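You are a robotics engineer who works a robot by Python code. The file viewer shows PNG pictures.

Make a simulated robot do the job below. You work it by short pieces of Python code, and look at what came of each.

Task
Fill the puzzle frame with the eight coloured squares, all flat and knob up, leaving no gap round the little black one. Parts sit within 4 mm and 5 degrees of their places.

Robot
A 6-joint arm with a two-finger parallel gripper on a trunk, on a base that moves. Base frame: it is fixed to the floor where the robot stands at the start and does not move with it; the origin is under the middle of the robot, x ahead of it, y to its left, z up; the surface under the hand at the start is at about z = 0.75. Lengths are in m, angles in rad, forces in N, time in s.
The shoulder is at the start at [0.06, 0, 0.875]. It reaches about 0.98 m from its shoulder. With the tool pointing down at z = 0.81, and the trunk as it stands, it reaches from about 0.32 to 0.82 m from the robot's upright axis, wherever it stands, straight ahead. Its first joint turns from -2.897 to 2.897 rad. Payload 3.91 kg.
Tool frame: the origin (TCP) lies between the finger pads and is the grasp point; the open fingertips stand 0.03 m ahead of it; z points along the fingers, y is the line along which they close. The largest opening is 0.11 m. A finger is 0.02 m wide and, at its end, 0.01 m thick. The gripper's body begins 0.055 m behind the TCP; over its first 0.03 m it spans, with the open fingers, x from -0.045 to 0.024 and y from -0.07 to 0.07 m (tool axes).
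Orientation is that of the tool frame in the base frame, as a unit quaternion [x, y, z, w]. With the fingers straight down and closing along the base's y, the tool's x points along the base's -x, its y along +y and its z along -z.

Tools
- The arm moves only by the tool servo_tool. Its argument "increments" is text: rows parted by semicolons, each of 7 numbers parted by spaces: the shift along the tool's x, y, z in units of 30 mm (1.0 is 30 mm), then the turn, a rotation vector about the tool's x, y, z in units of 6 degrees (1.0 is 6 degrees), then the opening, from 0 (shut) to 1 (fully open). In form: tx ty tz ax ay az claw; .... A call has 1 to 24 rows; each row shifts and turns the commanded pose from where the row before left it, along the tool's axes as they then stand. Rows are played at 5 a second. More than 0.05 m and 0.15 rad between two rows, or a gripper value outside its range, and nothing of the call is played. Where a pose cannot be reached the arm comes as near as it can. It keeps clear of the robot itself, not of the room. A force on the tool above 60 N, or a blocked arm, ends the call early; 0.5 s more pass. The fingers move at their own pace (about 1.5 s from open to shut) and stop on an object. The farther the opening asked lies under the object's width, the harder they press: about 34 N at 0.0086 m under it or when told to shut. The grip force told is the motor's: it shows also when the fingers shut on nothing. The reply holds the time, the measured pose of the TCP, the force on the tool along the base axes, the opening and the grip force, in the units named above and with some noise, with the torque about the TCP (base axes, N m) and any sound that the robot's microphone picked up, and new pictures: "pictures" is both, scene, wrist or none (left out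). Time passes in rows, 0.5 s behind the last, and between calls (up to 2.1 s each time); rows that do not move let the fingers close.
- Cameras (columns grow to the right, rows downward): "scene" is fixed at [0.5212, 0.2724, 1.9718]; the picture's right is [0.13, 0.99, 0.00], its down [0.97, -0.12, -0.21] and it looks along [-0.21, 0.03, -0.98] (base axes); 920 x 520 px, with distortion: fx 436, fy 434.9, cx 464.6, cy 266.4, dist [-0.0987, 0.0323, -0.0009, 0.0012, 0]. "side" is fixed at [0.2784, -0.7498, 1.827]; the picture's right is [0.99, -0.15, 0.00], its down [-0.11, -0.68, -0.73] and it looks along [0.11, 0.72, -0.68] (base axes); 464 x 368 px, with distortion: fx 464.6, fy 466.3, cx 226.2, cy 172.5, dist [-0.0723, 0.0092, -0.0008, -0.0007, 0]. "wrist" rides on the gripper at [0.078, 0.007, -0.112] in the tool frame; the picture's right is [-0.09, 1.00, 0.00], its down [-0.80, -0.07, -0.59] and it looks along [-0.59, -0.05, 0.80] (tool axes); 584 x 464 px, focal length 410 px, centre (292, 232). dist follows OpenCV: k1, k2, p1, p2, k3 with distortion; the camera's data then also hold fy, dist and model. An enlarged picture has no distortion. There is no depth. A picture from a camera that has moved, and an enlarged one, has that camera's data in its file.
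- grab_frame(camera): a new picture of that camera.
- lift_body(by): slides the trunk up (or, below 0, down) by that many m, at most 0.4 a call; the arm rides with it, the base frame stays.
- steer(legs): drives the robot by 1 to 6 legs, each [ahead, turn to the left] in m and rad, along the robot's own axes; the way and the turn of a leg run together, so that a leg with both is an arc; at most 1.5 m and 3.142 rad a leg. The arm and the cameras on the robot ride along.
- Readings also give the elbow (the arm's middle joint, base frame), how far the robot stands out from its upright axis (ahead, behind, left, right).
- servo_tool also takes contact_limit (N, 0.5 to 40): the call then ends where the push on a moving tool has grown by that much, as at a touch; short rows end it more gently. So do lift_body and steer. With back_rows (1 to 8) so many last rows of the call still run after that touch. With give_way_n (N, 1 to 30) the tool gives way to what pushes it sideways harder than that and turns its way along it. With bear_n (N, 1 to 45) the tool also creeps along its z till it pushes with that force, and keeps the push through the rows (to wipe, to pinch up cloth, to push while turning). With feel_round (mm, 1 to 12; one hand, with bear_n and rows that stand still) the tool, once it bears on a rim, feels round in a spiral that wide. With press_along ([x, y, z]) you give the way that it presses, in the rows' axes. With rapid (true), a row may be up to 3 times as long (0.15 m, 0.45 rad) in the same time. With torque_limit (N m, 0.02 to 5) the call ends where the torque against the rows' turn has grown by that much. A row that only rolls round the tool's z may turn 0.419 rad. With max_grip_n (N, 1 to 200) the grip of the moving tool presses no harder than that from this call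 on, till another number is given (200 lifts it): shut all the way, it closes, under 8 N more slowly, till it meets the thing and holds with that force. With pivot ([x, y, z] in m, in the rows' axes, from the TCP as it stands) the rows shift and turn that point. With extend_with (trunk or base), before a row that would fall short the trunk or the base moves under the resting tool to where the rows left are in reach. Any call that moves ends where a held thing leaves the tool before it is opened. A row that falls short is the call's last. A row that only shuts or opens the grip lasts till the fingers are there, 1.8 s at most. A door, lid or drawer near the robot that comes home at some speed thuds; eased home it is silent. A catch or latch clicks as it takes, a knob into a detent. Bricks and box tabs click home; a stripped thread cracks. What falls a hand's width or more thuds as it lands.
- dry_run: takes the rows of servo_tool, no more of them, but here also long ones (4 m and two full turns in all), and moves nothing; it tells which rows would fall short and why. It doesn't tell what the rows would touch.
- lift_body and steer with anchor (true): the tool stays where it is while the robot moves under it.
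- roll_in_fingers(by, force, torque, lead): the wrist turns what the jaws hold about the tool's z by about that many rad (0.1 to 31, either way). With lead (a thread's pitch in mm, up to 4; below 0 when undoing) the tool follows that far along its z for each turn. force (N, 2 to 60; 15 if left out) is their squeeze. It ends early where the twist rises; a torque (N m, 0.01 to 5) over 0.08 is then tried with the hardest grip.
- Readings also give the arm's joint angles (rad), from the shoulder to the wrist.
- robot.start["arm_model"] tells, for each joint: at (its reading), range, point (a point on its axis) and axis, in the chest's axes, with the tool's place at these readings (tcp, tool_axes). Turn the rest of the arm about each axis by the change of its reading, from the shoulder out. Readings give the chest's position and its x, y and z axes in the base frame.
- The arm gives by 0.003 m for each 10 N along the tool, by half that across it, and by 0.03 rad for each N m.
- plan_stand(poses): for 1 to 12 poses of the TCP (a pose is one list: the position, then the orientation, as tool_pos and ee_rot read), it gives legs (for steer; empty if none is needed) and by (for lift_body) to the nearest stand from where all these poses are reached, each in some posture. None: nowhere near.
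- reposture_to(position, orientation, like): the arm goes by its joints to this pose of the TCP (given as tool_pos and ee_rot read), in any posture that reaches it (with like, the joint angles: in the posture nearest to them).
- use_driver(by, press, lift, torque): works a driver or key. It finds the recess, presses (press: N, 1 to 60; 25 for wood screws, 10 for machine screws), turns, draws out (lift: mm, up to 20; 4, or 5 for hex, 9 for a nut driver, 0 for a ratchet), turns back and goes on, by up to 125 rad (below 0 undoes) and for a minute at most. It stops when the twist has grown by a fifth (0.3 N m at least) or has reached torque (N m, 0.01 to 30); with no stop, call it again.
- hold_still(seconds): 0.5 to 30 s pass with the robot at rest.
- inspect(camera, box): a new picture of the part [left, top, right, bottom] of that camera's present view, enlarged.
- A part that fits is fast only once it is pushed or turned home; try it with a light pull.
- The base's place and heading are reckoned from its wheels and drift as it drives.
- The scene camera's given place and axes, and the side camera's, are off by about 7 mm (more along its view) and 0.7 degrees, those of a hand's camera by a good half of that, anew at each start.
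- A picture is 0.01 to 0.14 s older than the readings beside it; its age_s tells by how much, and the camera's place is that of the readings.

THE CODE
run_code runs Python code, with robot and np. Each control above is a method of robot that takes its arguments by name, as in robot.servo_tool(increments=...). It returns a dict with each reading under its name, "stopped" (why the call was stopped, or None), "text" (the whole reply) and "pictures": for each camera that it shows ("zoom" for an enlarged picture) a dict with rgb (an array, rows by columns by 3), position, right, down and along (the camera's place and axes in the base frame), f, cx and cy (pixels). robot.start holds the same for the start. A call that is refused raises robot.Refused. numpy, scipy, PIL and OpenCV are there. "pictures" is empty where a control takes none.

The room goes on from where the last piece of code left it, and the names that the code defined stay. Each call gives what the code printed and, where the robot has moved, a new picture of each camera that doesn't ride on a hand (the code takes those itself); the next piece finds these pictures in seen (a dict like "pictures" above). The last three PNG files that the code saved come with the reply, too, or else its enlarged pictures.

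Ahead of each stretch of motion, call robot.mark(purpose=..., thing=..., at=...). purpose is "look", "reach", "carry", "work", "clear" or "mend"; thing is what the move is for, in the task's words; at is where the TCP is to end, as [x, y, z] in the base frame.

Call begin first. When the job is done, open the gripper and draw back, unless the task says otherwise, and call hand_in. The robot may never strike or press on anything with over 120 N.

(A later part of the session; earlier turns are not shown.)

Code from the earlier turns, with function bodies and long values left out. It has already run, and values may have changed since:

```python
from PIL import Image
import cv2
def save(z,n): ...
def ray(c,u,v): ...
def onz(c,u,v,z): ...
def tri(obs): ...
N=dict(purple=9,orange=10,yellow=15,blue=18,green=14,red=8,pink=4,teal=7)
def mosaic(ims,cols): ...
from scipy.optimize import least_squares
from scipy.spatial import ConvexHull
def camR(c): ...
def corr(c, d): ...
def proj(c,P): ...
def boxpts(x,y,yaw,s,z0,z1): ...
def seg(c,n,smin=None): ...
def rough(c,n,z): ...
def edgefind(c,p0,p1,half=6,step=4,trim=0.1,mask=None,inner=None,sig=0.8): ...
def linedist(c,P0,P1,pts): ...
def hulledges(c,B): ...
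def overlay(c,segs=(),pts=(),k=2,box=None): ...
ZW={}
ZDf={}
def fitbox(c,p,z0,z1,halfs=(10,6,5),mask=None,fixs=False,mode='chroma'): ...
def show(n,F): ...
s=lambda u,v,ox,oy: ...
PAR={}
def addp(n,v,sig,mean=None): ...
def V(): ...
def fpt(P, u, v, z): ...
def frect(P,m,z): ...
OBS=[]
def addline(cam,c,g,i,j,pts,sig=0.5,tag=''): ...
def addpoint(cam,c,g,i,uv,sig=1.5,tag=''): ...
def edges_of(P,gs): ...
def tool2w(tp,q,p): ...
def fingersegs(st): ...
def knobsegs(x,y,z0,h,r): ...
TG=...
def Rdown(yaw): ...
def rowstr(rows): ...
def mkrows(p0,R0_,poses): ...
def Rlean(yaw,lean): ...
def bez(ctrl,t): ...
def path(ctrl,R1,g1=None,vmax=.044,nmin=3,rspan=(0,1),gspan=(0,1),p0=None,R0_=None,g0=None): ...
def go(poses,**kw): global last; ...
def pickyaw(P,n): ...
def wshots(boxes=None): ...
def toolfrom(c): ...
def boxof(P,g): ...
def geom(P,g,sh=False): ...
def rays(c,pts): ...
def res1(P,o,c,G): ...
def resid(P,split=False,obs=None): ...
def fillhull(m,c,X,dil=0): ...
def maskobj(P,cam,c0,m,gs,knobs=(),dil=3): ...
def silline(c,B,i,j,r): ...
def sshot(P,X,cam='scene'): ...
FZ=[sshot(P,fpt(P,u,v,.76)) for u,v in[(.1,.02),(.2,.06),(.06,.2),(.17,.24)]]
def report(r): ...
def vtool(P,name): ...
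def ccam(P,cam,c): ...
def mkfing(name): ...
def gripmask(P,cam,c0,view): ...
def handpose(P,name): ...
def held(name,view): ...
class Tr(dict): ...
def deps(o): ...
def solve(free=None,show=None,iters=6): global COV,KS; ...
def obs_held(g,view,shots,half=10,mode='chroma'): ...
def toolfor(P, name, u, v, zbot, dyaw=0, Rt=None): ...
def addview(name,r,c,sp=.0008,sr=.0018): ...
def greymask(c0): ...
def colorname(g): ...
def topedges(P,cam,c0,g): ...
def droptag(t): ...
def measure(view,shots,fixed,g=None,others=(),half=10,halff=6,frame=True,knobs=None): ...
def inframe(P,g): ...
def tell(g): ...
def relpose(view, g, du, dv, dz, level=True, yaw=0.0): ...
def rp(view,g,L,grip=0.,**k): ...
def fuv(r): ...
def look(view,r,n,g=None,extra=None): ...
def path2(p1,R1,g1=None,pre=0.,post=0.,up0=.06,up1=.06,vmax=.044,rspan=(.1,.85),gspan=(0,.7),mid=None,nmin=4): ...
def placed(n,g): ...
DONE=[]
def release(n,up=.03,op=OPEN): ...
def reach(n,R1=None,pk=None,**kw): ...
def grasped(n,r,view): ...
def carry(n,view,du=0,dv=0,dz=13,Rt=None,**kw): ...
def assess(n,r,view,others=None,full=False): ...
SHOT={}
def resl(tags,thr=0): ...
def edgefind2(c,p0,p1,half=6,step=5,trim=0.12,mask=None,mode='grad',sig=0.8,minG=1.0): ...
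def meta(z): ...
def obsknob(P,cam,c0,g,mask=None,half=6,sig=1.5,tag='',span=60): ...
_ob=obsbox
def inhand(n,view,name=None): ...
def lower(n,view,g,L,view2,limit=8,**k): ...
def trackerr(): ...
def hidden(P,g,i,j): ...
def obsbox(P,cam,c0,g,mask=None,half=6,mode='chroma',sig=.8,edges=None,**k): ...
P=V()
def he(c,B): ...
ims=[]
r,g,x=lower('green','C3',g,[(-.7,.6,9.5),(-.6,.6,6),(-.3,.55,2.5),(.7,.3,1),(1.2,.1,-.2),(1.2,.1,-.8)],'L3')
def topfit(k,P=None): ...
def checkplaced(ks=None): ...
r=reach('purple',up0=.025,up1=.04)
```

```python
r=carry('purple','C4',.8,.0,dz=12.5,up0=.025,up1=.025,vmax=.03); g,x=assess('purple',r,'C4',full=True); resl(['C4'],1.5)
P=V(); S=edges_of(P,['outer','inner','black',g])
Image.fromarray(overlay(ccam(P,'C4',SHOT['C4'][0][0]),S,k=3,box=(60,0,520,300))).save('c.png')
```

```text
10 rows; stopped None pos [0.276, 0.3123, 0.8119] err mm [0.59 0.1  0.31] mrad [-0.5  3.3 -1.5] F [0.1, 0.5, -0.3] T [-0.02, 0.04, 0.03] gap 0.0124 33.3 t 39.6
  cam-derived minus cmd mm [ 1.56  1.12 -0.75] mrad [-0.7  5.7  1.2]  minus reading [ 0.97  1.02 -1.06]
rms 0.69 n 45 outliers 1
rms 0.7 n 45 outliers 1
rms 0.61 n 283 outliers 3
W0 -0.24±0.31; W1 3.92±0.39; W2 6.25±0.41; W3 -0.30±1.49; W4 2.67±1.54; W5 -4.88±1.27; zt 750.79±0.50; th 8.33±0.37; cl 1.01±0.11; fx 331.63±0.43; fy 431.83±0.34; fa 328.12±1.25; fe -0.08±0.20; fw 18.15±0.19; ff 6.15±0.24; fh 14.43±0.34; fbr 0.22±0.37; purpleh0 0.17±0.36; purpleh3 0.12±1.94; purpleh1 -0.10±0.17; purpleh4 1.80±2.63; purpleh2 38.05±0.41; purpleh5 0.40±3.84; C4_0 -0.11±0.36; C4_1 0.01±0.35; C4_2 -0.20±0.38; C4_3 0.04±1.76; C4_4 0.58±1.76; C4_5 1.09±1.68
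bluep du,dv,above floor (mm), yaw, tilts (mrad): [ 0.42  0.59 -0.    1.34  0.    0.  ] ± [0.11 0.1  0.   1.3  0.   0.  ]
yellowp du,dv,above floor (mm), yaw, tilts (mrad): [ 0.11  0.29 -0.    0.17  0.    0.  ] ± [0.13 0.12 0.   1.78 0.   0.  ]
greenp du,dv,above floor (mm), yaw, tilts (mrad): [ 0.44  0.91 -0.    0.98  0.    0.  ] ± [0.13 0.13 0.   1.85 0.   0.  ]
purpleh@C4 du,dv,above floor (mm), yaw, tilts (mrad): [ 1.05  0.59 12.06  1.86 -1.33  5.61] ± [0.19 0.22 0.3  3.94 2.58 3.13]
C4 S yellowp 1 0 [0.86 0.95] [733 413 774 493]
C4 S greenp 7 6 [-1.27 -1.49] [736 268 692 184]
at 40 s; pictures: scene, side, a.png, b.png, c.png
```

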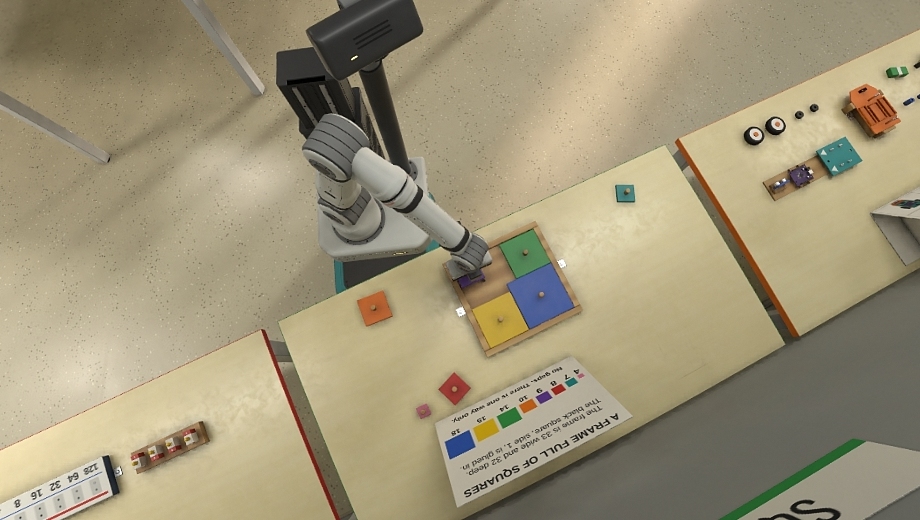

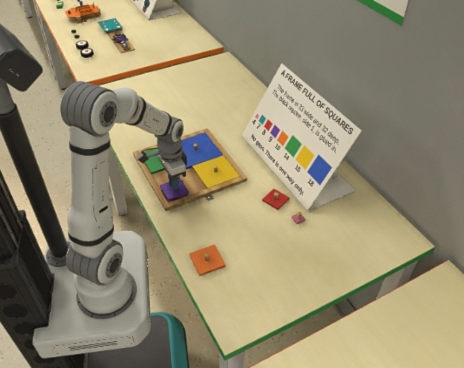

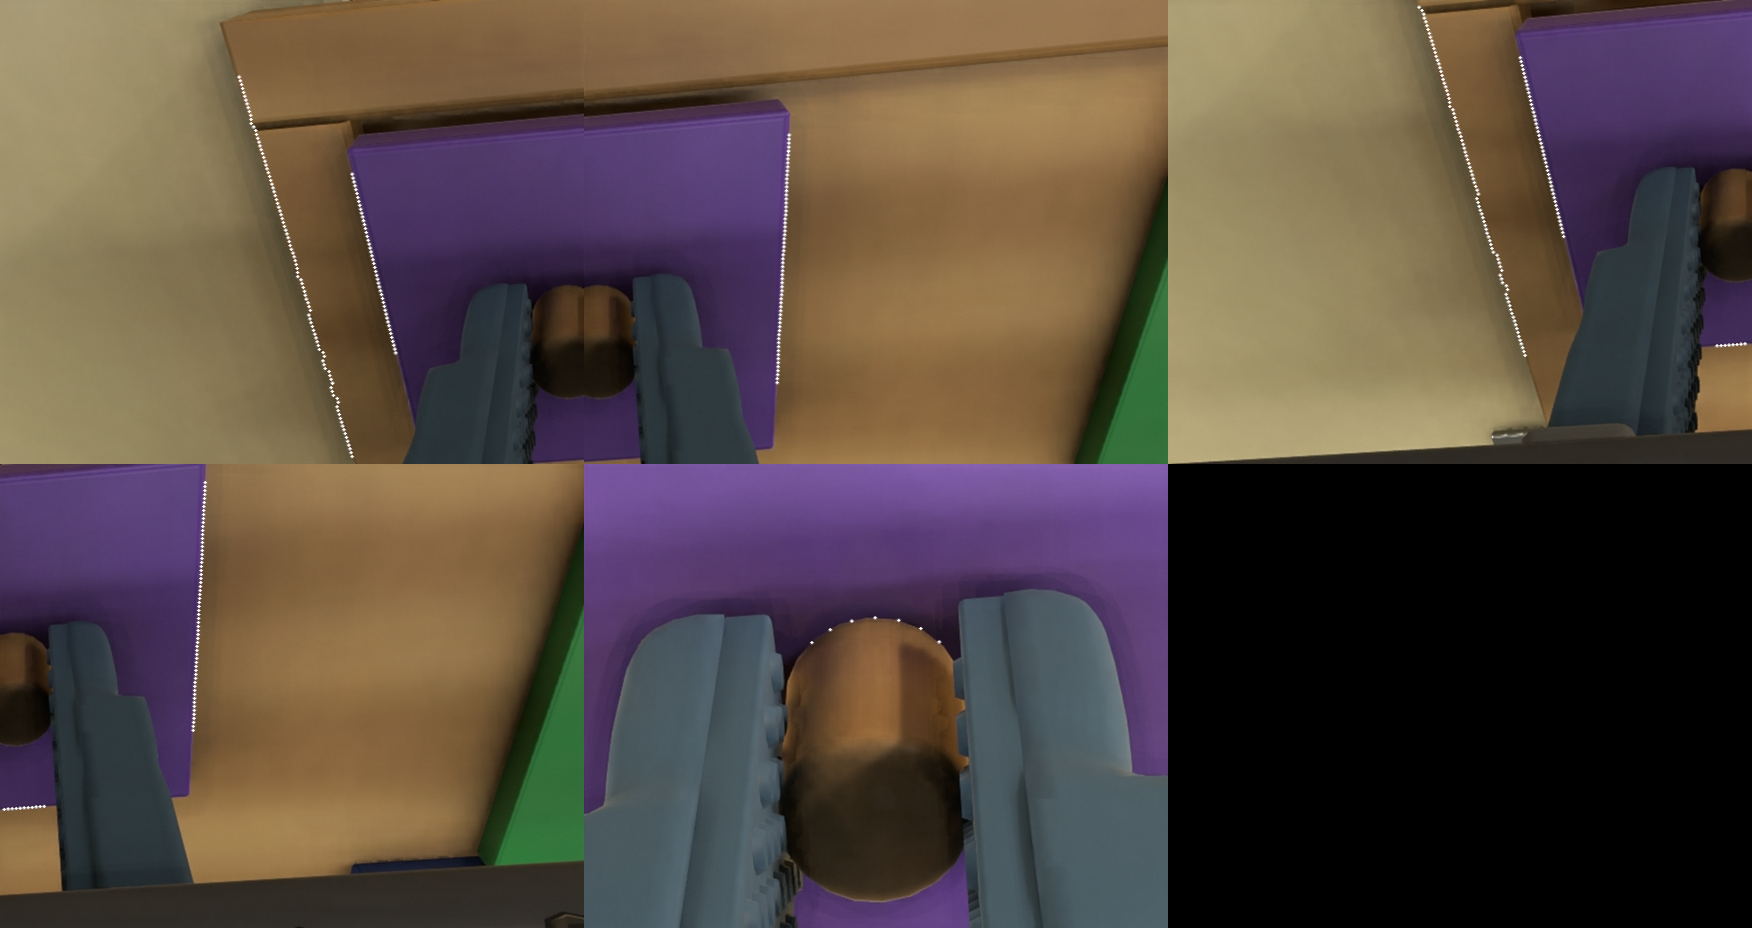

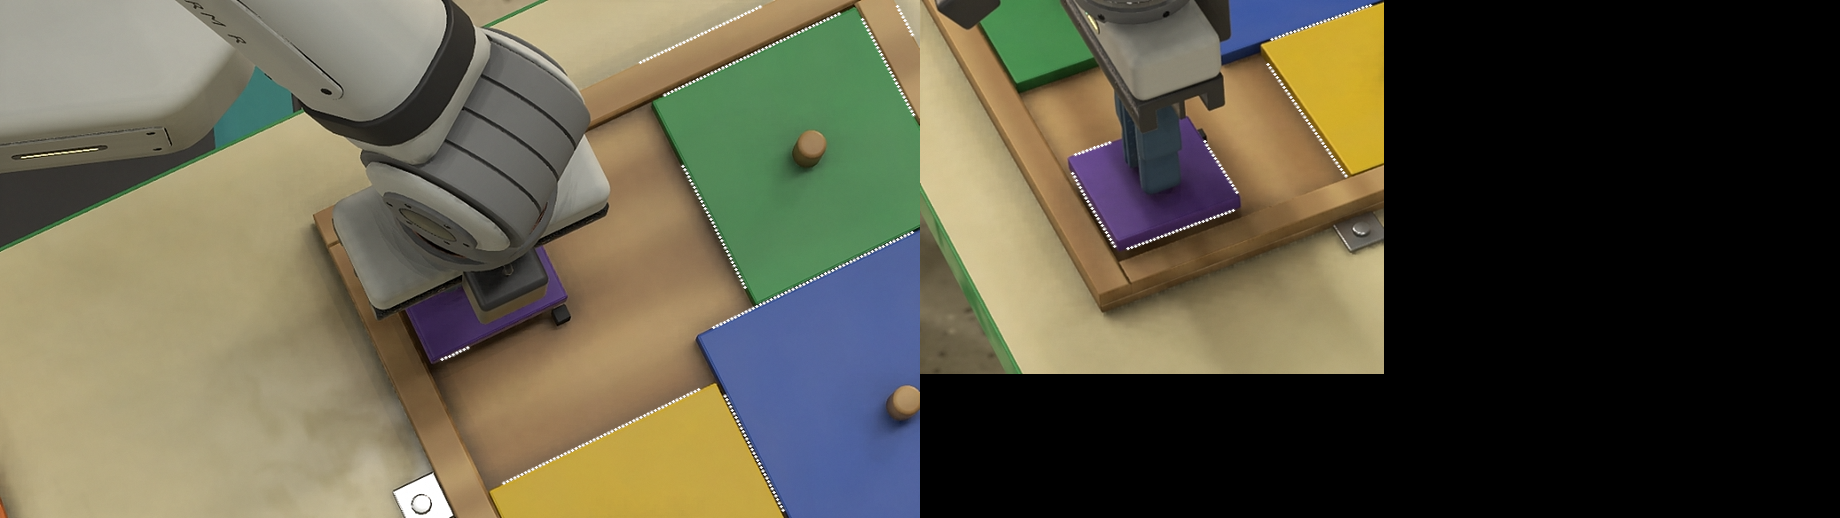

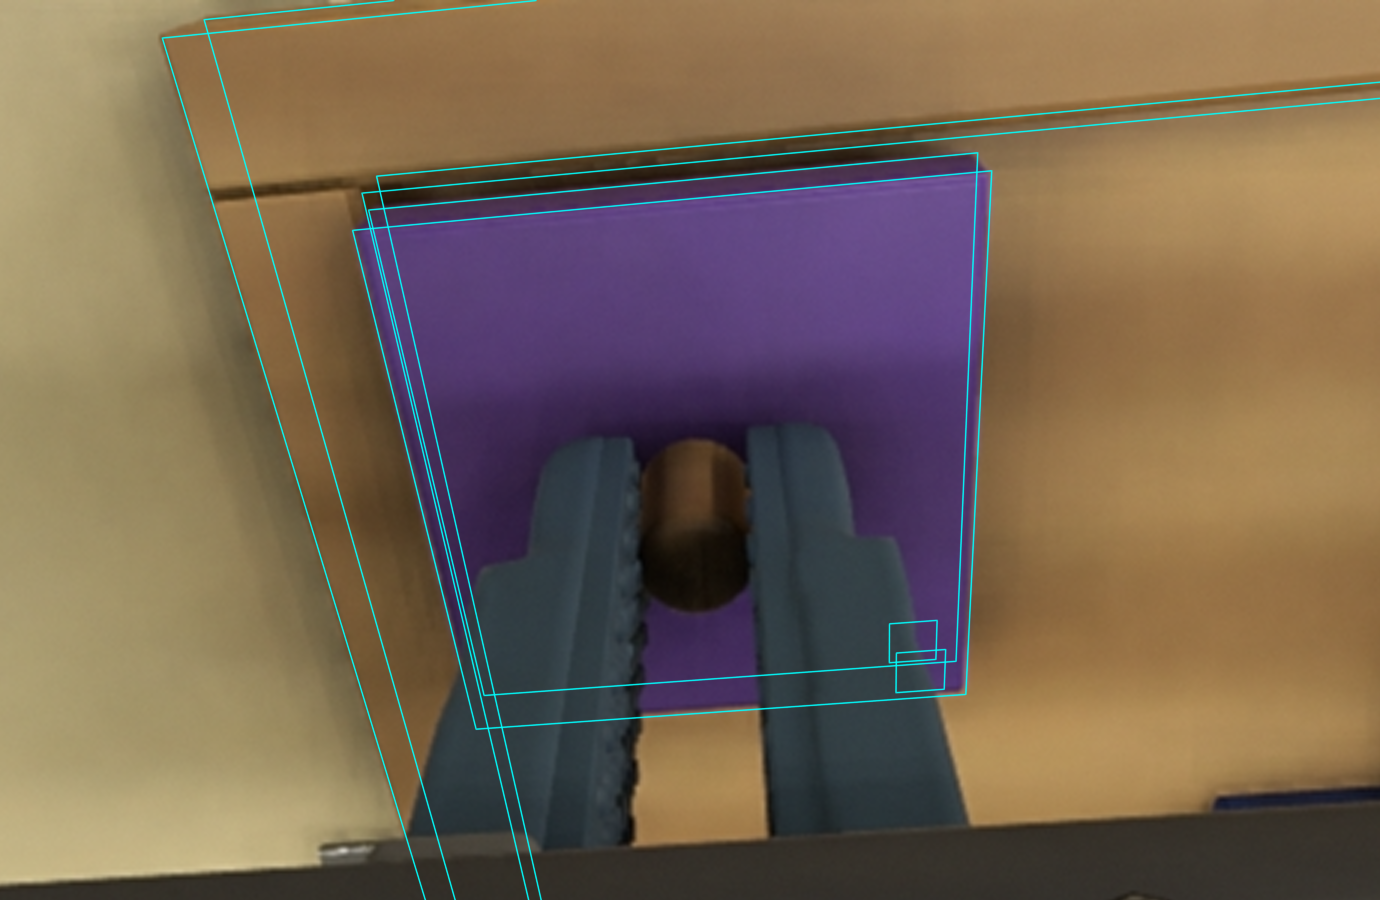

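```python
ims=[]
for b in ([105,20,205,100],[360,5,460,85]):
    z=robot.inspect(camera='wrist',box=b)['pictures']['zoom']; ims+=[z['rgb'],overlay(ccam(P,'C4',z),S,k=1)]
Image.fromarray(mosaic(ims,2)).save('a.png')
z=SHOT['C4'][1][0]; Image.fromarray(overlay(ccam(P,'S',z),edges_of(P,['black',g]),k=6,box=(390,260,600,380))).save('b.png')
```

```text
at 40 s; pictures: a.png, b.png
```

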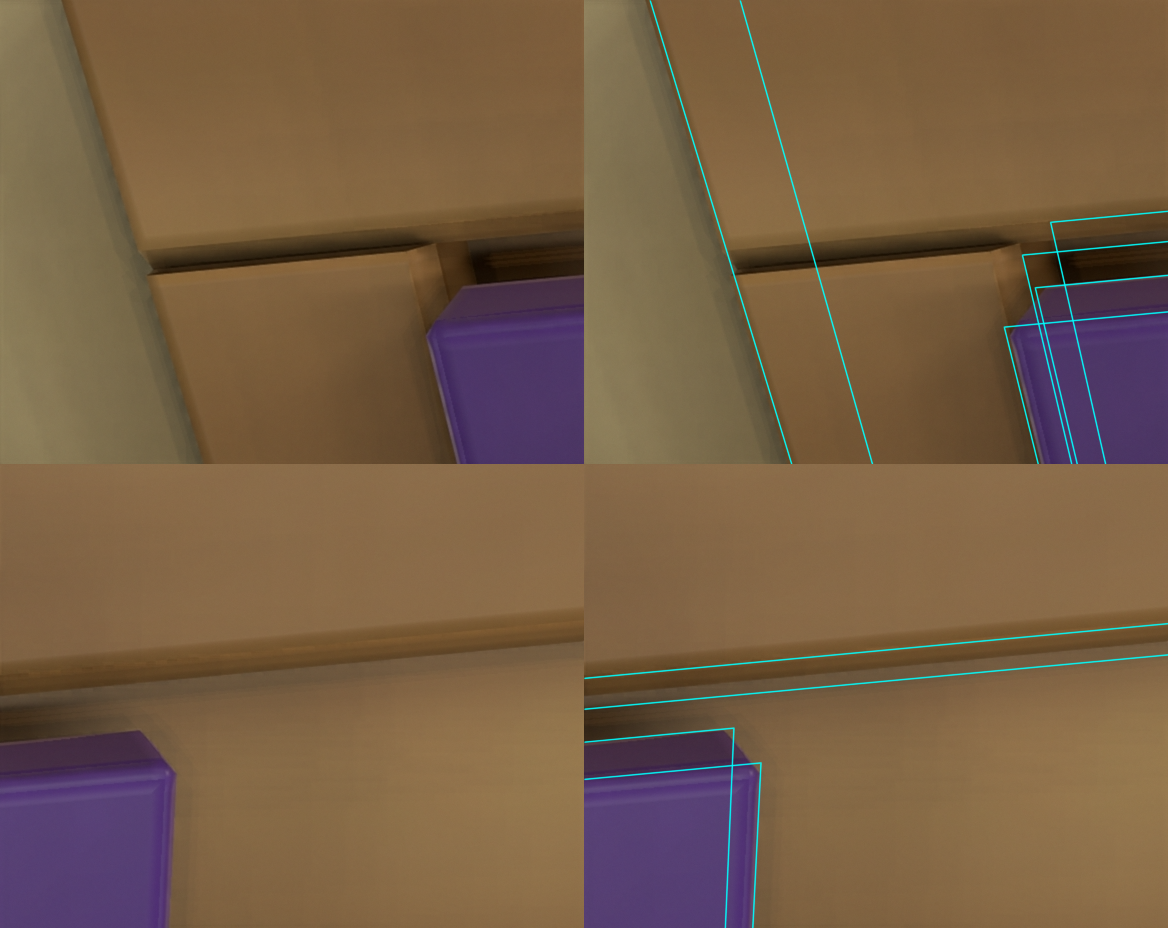

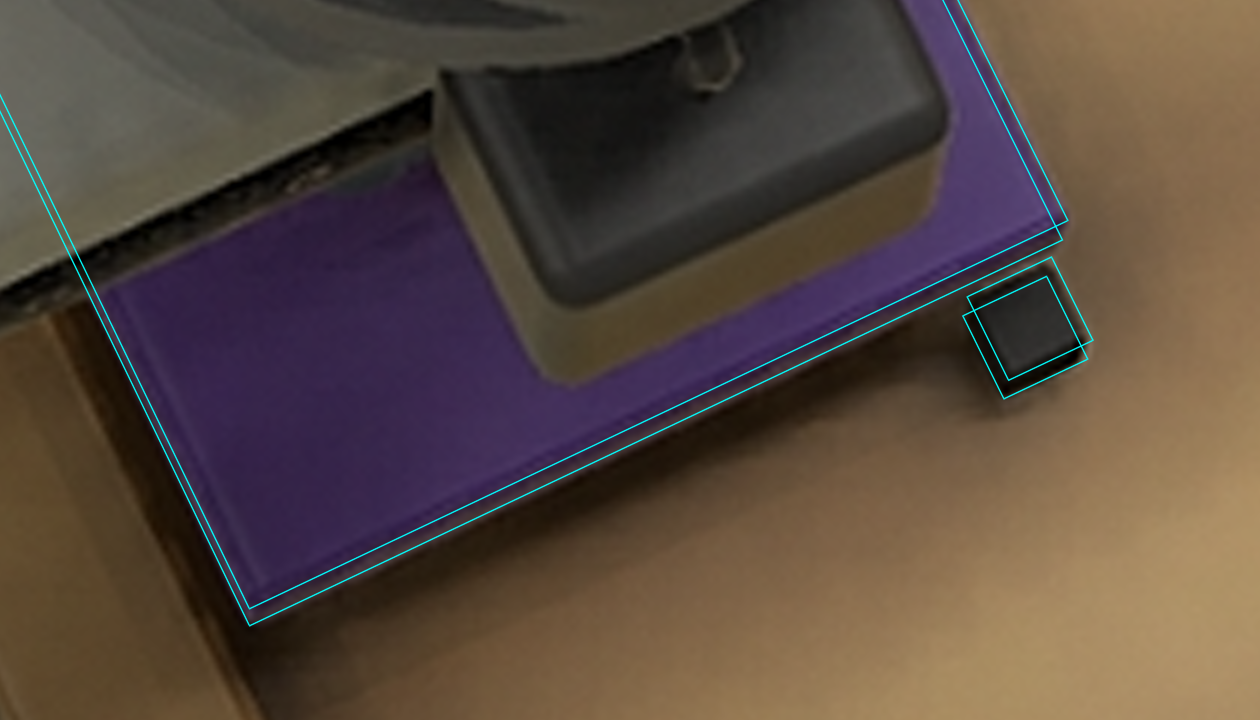

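```python
r,g,x=lower('purple','C4',g,[(.5,-.2,10),(.3,-.25,6.5),(0,-.4,3),(-.8,-.9,1),(-1.1,-1.1,-.2),(-1.1,-1.1,-.8)],'L4')
```

```text
6 rows; stopped None pos [0.2754, 0.31, 0.7988] err mm [0.9  0.38 0.07] mrad [1.5 3.6 0.3] F [-1.1, 3.3, 1.5] T [0.08, -0.02, -0.01] gap 0.0124 34.5 t 41.0
  cam-derived minus cmd mm [1.   0.81 2.36] mrad [1.2 2.9 1.7]  minus reading [0.1  0.43 2.29]
  force u,v,z 3.5 0.0 1.5
rms 0.55 n 62 outliers 1
rms 0.55 n 62 outliers 1
rms 0.55 n 62 outliers 1
purpleh0 0.19±0.09; purpleh3 -0.09±1.92; purpleh1 -0.10±0.05; purpleh4 2.00±2.31; purpleh2 38.01±0.14; purpleh5 0.60±2.89; L4_0 0.02±0.27; L4_1 0.23±0.18; L4_2 -0.31±0.26; L4_3 -0.02±1.78; L4_4 0.23±1.77; L4_5 0.69±1.71
bluep du,dv,above floor (mm), yaw, tilts (mrad): [ 0.42  0.57 -0.    1.41  0.    0.  ] ± [0.08 0.07 0.   1.23 0.   0.  ]
yellowp du,dv,above floor (mm), yaw, tilts (mrad): [ 0.25  0.25 -0.   -0.19  0.    0.  ] ± [0.1  0.09 0.   1.63 0.   0.  ]
greenp du,dv,above floor (mm), yaw, tilts (mrad): [ 0.47  0.88 -0.    1.14  0.    0.  ] ± [0.1  0.11 0.   1.72 0.   0.  ]
purpleh@L4 du,dv,above floor (mm), yaw, tilts (mrad): [-0.86 -0.92  0.23  0.87 -2.25  3.45] ± [0.16 0.25 0.25 3.33 2.61 2.9 ]
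at 41 s; pictures: scene, side, a.png, b.png
```

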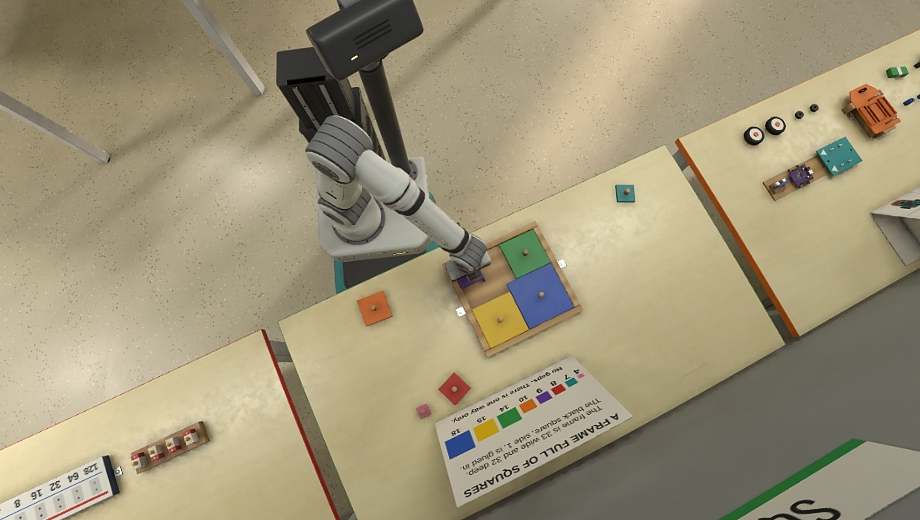

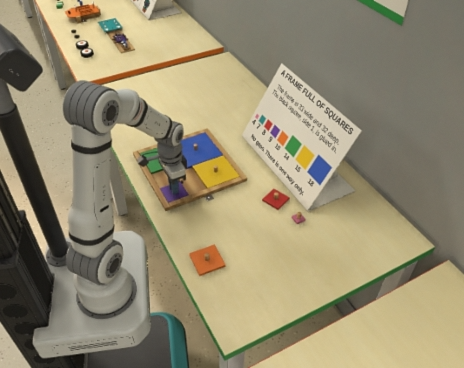

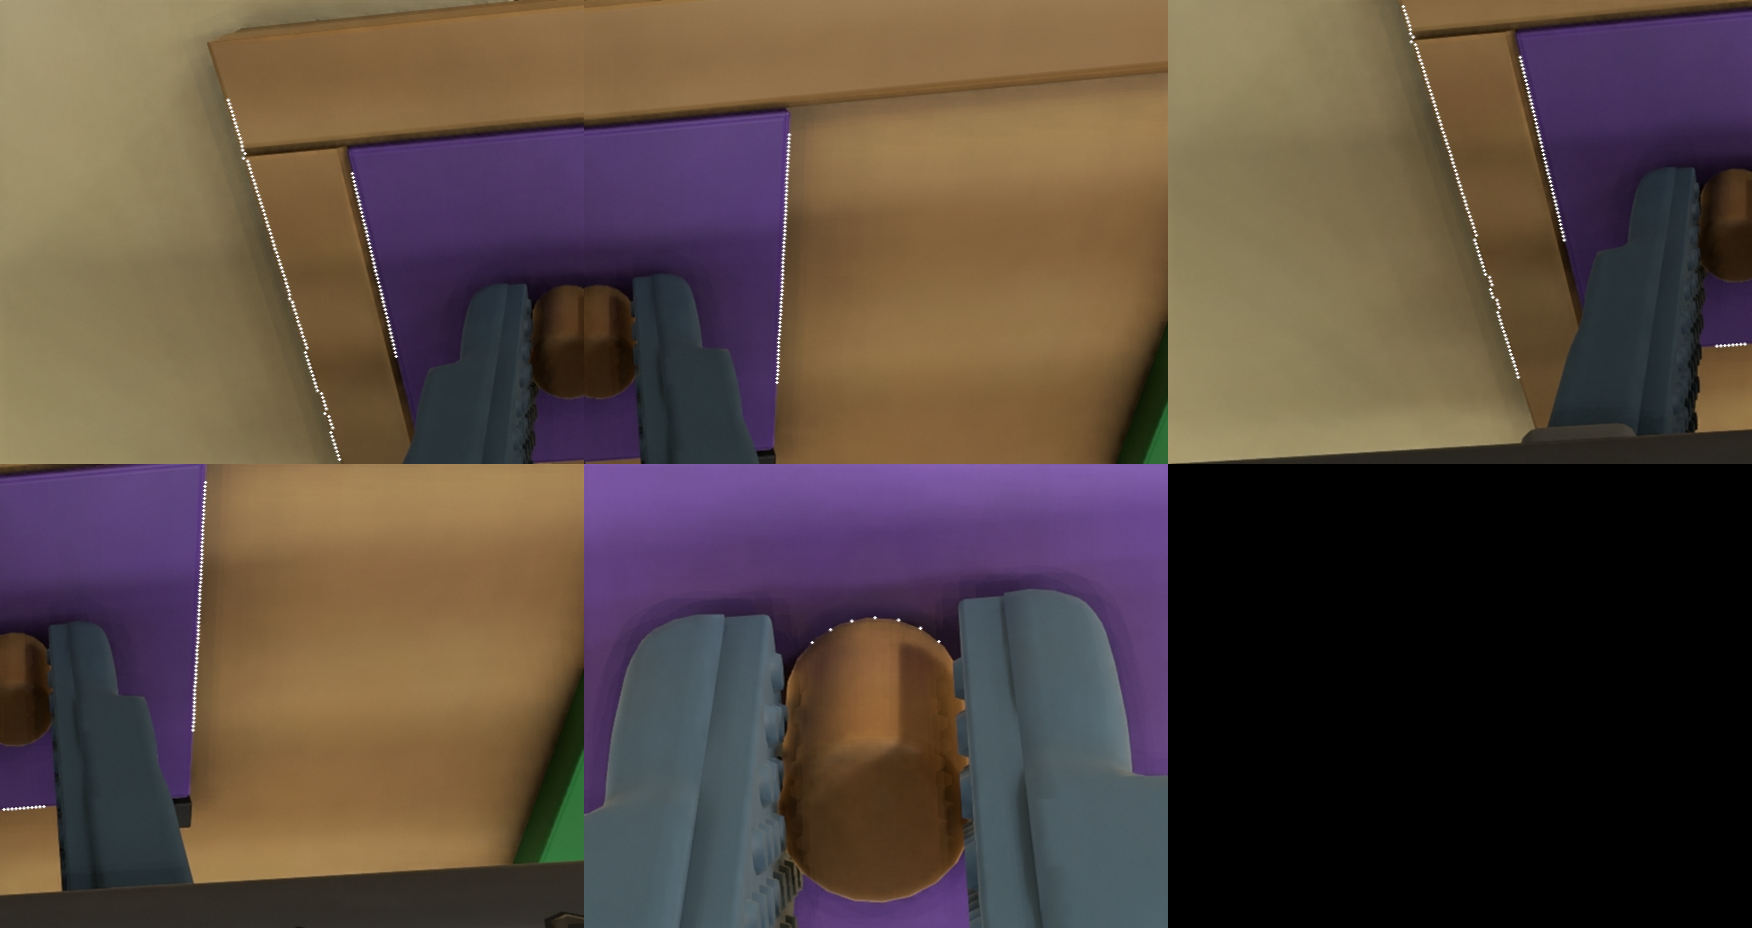

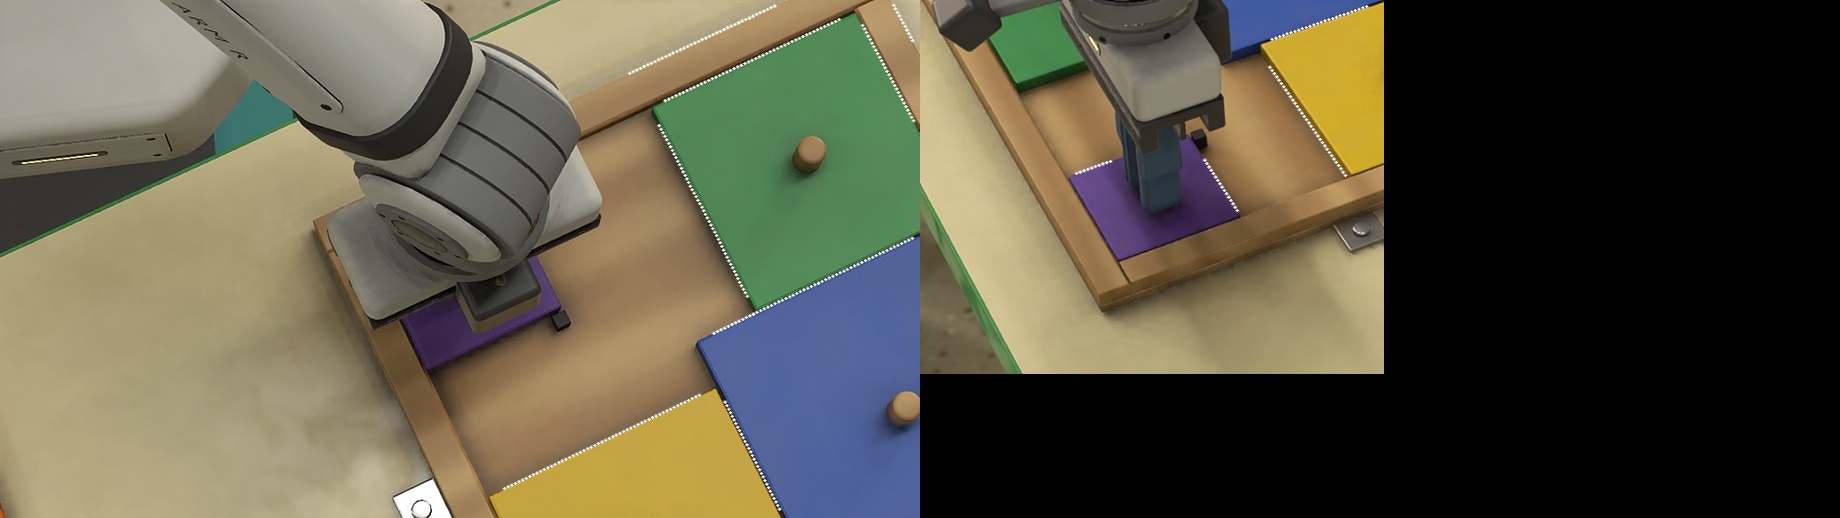

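```python
placed('purple',g); release('purple')
r=reach('orange',up0=.02,up1=.035); G5=grasped('orange',r,'G5'); checkplaced(['purplep'])
assert .011<r['finger_gap']<.015 and r['stopped'] is None
r=carry('orange','C5',.2,.2,dz=12.5,up0=.045,up1=.045,vmax=.04); g,x=assess('orange',r,'C5',full=True); resl(['C5'],1.5)
P=V(); S=edges_of(P,['outer','inner','black',g,'purplep','greenp'])
Image.fromarray(overlay(ccam(P,'C5',SHOT['C5'][0][0]),S,k=3,box=(60,0,520,300))).save('c.png')
```

```text
4 rows; stopped None pos [0.2747, 0.3104, 0.8288] err mm [0.2  0.78 0.07] mrad [1.5 3.6 0.3] F [0.0, -1.2, 0.5] T [0.0, -0.01, -0.01] gap 0.0333 0.0 t 42.6
11 rows; stopped None pos [0.3458, 0.0363, 0.7922] err mm [-0.29 -1.25 -0.3 ] mrad [-2.2  1.7  1.3] F [-0.3, 0.1, 0.0] T [0.02, 0.06, -0.01] gap 0.0125 34.1 t 45.7
  cam-derived minus cmd mm [-1.06  0.85  1.19] mrad [ 0.   0.2 -0.2]  minus reading [-0.77  2.11  1.49]
rms 0.21 n 7 outliers 0
rms 0.21 n 7 outliers 0
orangeh0 -0.40±0.17; orangeh3 -0.09±1.98; orangeh1 -0.09±0.09; orangeh4 1.20±2.68; orangeh2 37.76±0.28; orangeh5 1.77±4.46
purplep du,dv -0.38 -0.4 yaw mrad 0.6 size-nominal -1.57 [37, 38, 36, 38]
13 rows; stopped None pos [0.2564, 0.385, 0.8111] err mm [ 1.93  0.23 -0.27] mrad [ 2.1  2.7 -5.3] F [0.4, 0.5, 0.0] T [0.01, -0.02, -0.03] gap 0.0125 33.8 t 48.7
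  cam-derived minus cmd mm [ 0.63 -1.32 -0.33] mrad [ 1.5  5.4 -5.5]  minus reading [-1.31 -1.56 -0.06]
rms 0.76 n 72 outliers 2
rms 0.75 n 72 outliers 2
rms 0.62 n 346 outliers 3
W0 -0.40±0.30; W1 3.99±0.37; W2 6.42±0.39; W3 0.26±1.41; W4 3.61±1.49; W5 -4.82±1.24; zt 750.65±0.47; th 8.62±0.35; cl 1.03±0.10; fx 331.42±0.41; fy 431.80±0.31; fa 328.17±1.22; fe -0.11±0.19; fw 18.18±0.19; ff 6.21±0.20; fh 14.59±0.33; fbr 0.24±0.37; orangeh0 -0.05±0.34; orangeh3 0.77±1.93; orangeh1 -0.10±0.17; orangeh4 2.31±2.48; orangeh2 37.28±0.37; orangeh5 -0.05±3.17; C5_0 0.62±0.33; C5_1 -0.18±0.33; C5_2 -0.55±0.34; C5_3 1.27±1.69; C5_4 0.42±1.70; C5_5 0.22±1.60
bluep du,dv,above floor (mm), yaw, tilts (mrad): [0.39 0.59 0.   1.4  0.   0.  ] ± [0.1  0.1  0.   1.19 0.   0.  ]
yellowp du,dv,above floor (mm), yaw, tilts (mrad): [ 0.3   0.26  0.   -0.52  0.    0.  ] ± [0.11 0.11 0.   1.56 0.   0.  ]
greenp du,dv,above floor (mm), yaw, tilts (mrad): [0.49 0.89 0.   1.45 0.   0.  ] ± [0.11 0.12 0.   1.64 0.   0.  ]
purplep du,dv,above floor (mm), yaw, tilts (mrad): [-0.45 -0.57  0.    0.47  0.    0.  ] ± [0.13 0.11 0.   1.86 0.   0.  ]
orangeh@C5 du,dv,above floor (mm), yaw, tilts (mrad): [-0.77  1.25 12.14 -7.08 -5.23  4.59] ± [0.22 0.19 0.24 3.32 2.49 2.98]
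C5 S orangeh@C5 7 6 [2.3  2.47] [415 361 405 341]
C5 S purplep 4 7 [-1.6  -1.37] [390 380 311 417]
C5 D orangeh@C5 6 5 [2.3  1.96] [184 239 153 186]
at 49 s; pictures: scene, side, a.png, b.png, c.png
```

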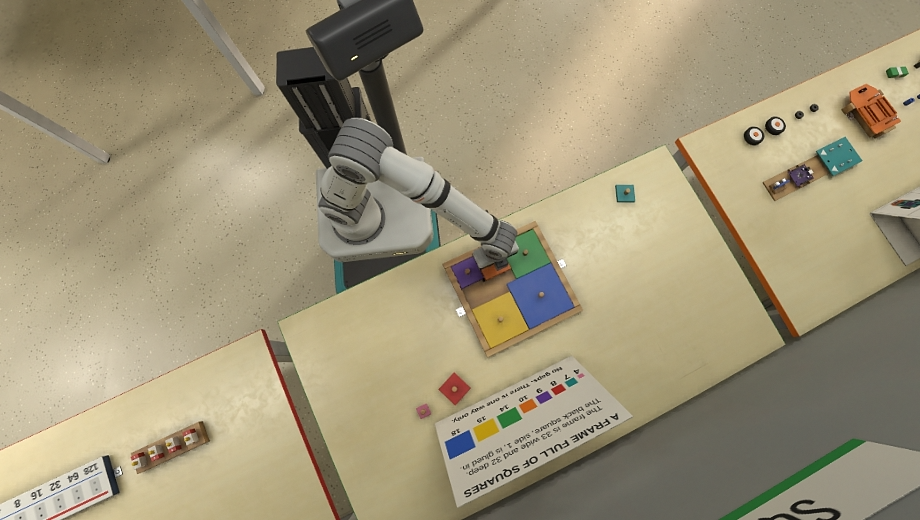

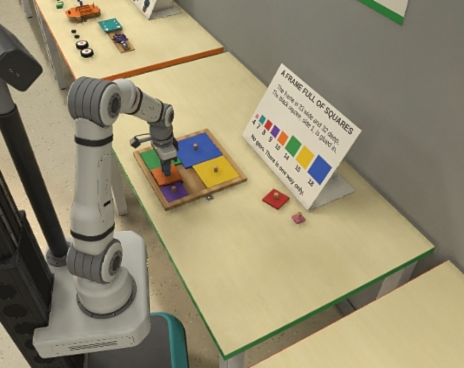

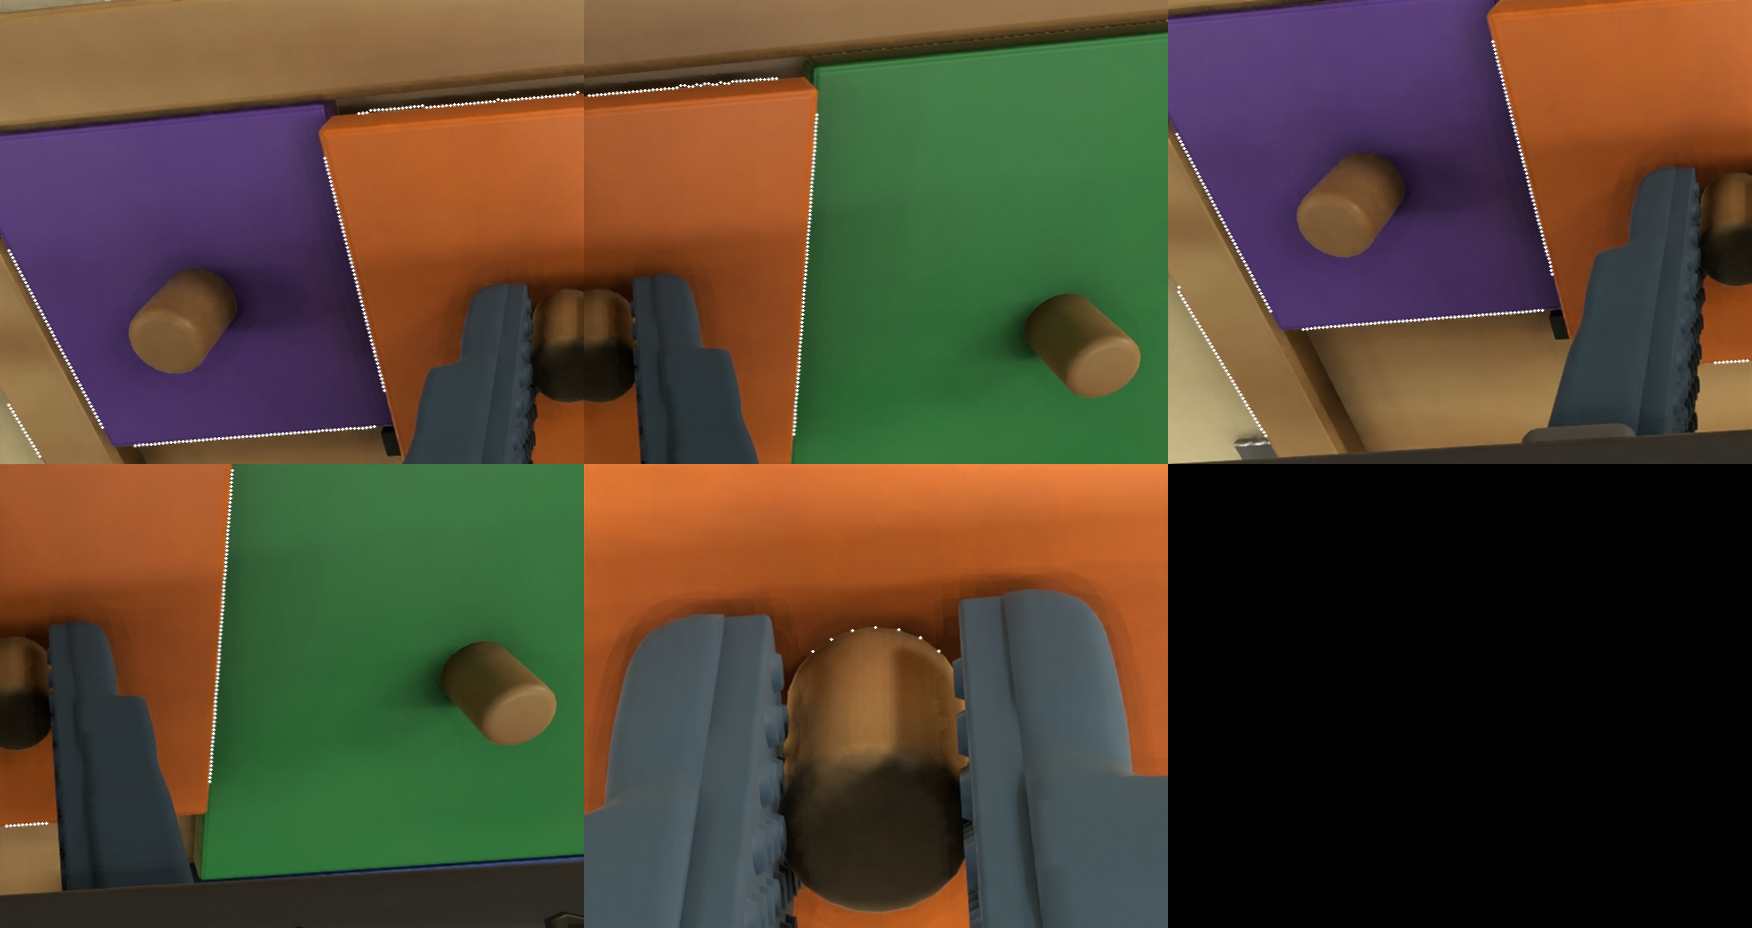

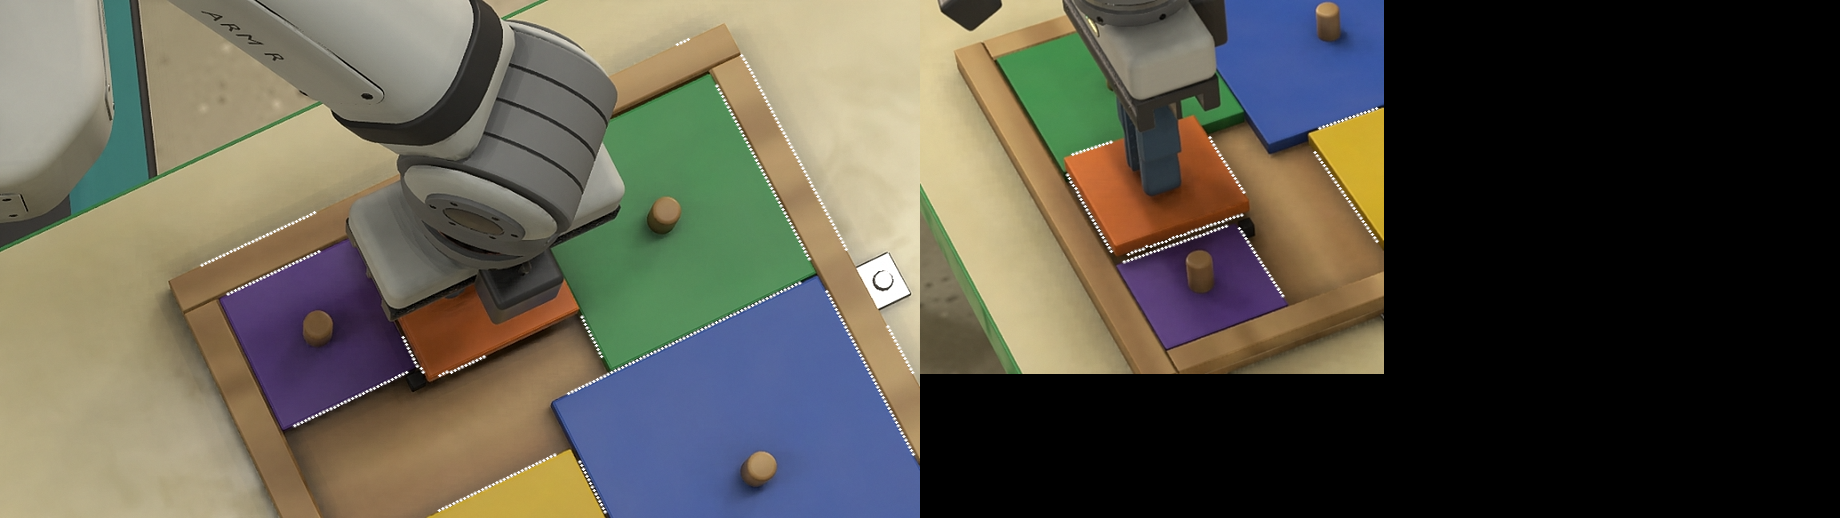

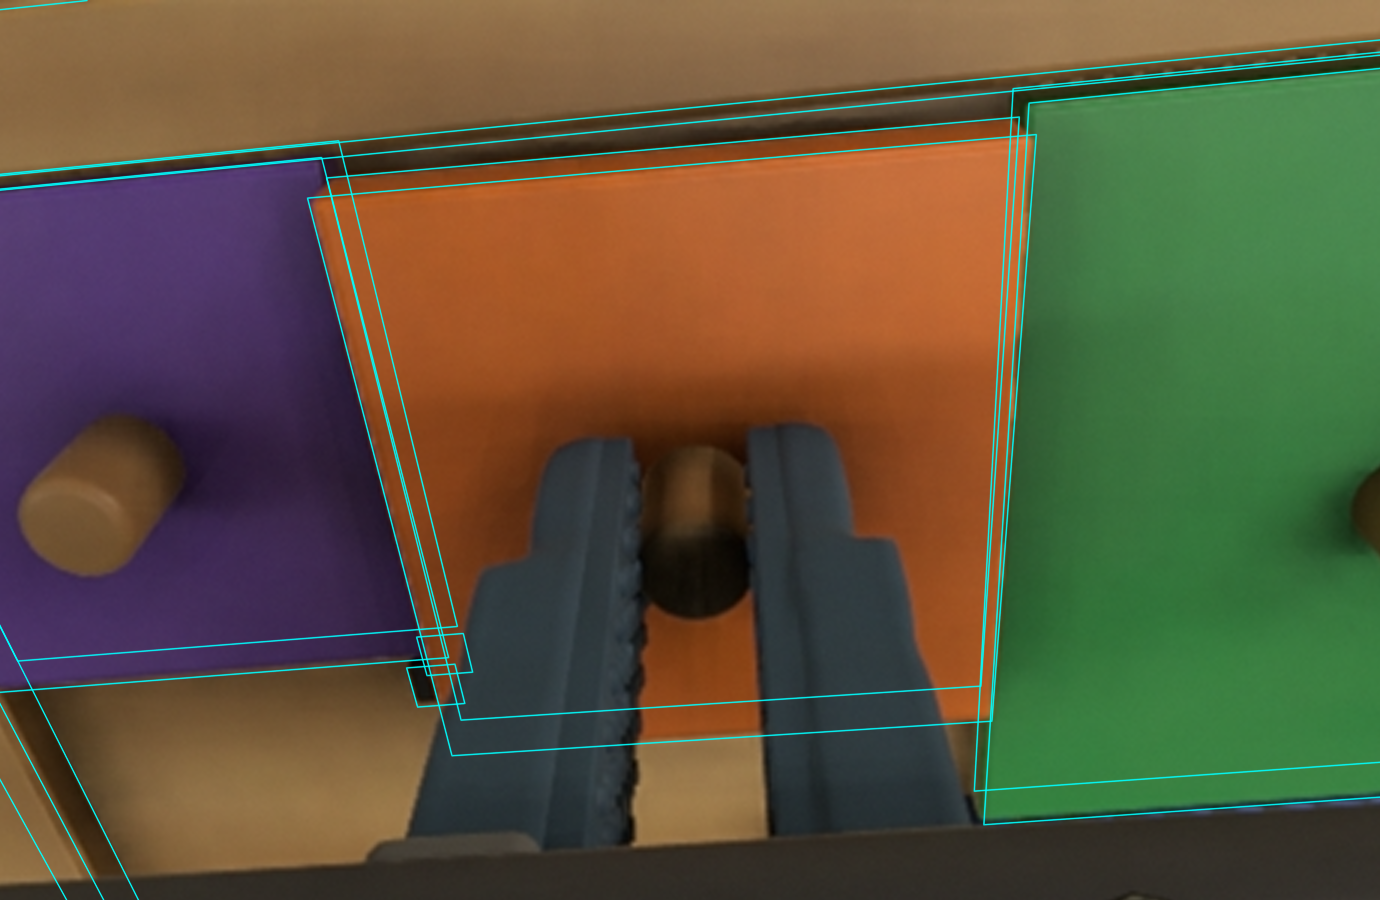

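```python
r,g,x=lower('orange','C5',g,[(.25,.4,10.5),(.25,.3,7),(.25,0,3),(.2,-.7,1),(.2,-1.1,-.2),(.2,-1.1,-.8)],'L5',yaw=-.001)
```

```text
6 rows; stopped None pos [0.2538, 0.3847, 0.7983] err mm [ 1.87 -0.22 -0.13] mrad [ 2.1  2.7 -3.2] F [0.8, 0.1, 0.1] T [-0.04, 0.01, -0.02] gap 0.0125 33.7 t 50.2
  cam-derived minus cmd mm [ 2.19 -0.05  0.49] mrad [ 1.4  3.  -4.7]  minus reading [0.32 0.17 0.61]
  force u,v,z -0.2 0.8 0.1
rms 0.68 n 95 outliers 1
rms 0.68 n 95 outliers 1
rms 0.68 n 95 outliers 1
orangeh0 0.02±0.08; orangeh3 0.75±1.89; orangeh1 -0.07±0.05; orangeh4 3.37±2.18; orangeh2 37.07±0.14; orangeh5 0.70±2.40; L5_0 0.18±0.23; L5_1 0.69±0.24; L5_2 0.16±0.21; L5_3 0.57±1.72; L5_4 0.39±1.73; L5_5 -0.32±1.62
bluep du,dv,above floor (mm), yaw, tilts (mrad): [0.37 0.59 0.   1.39 0.   0.  ] ± [0.07 0.06 0.   1.11 0.   0.  ]
yellowp du,dv,above floor (mm), yaw, tilts (mrad): [ 0.33  0.25  0.   -0.69  0.    0.  ] ± [0.08 0.08 0.   1.49 0.   0.  ]
greenp du,dv,above floor (mm), yaw, tilts (mrad): [0.49 0.89 0.   1.71 0.   0.  ] ± [0.08 0.11 0.   1.56 0.   0.  ]
purplep du,dv,above floor (mm), yaw, tilts (mrad): [-0.43 -0.59  0.    0.47  0.    0.  ] ± [0.1  0.08 0.   1.78 0.   0.  ]
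orangeh@L5 du,dv,above floor (mm), yaw, tilts (mrad): [ 1.27 -0.61  0.49  0.58 -4.05  4.53] ± [0.23 0.19 0.21 2.89 2.53 2.78]
at 50 s; pictures: scene, side, a.png, b.png
```

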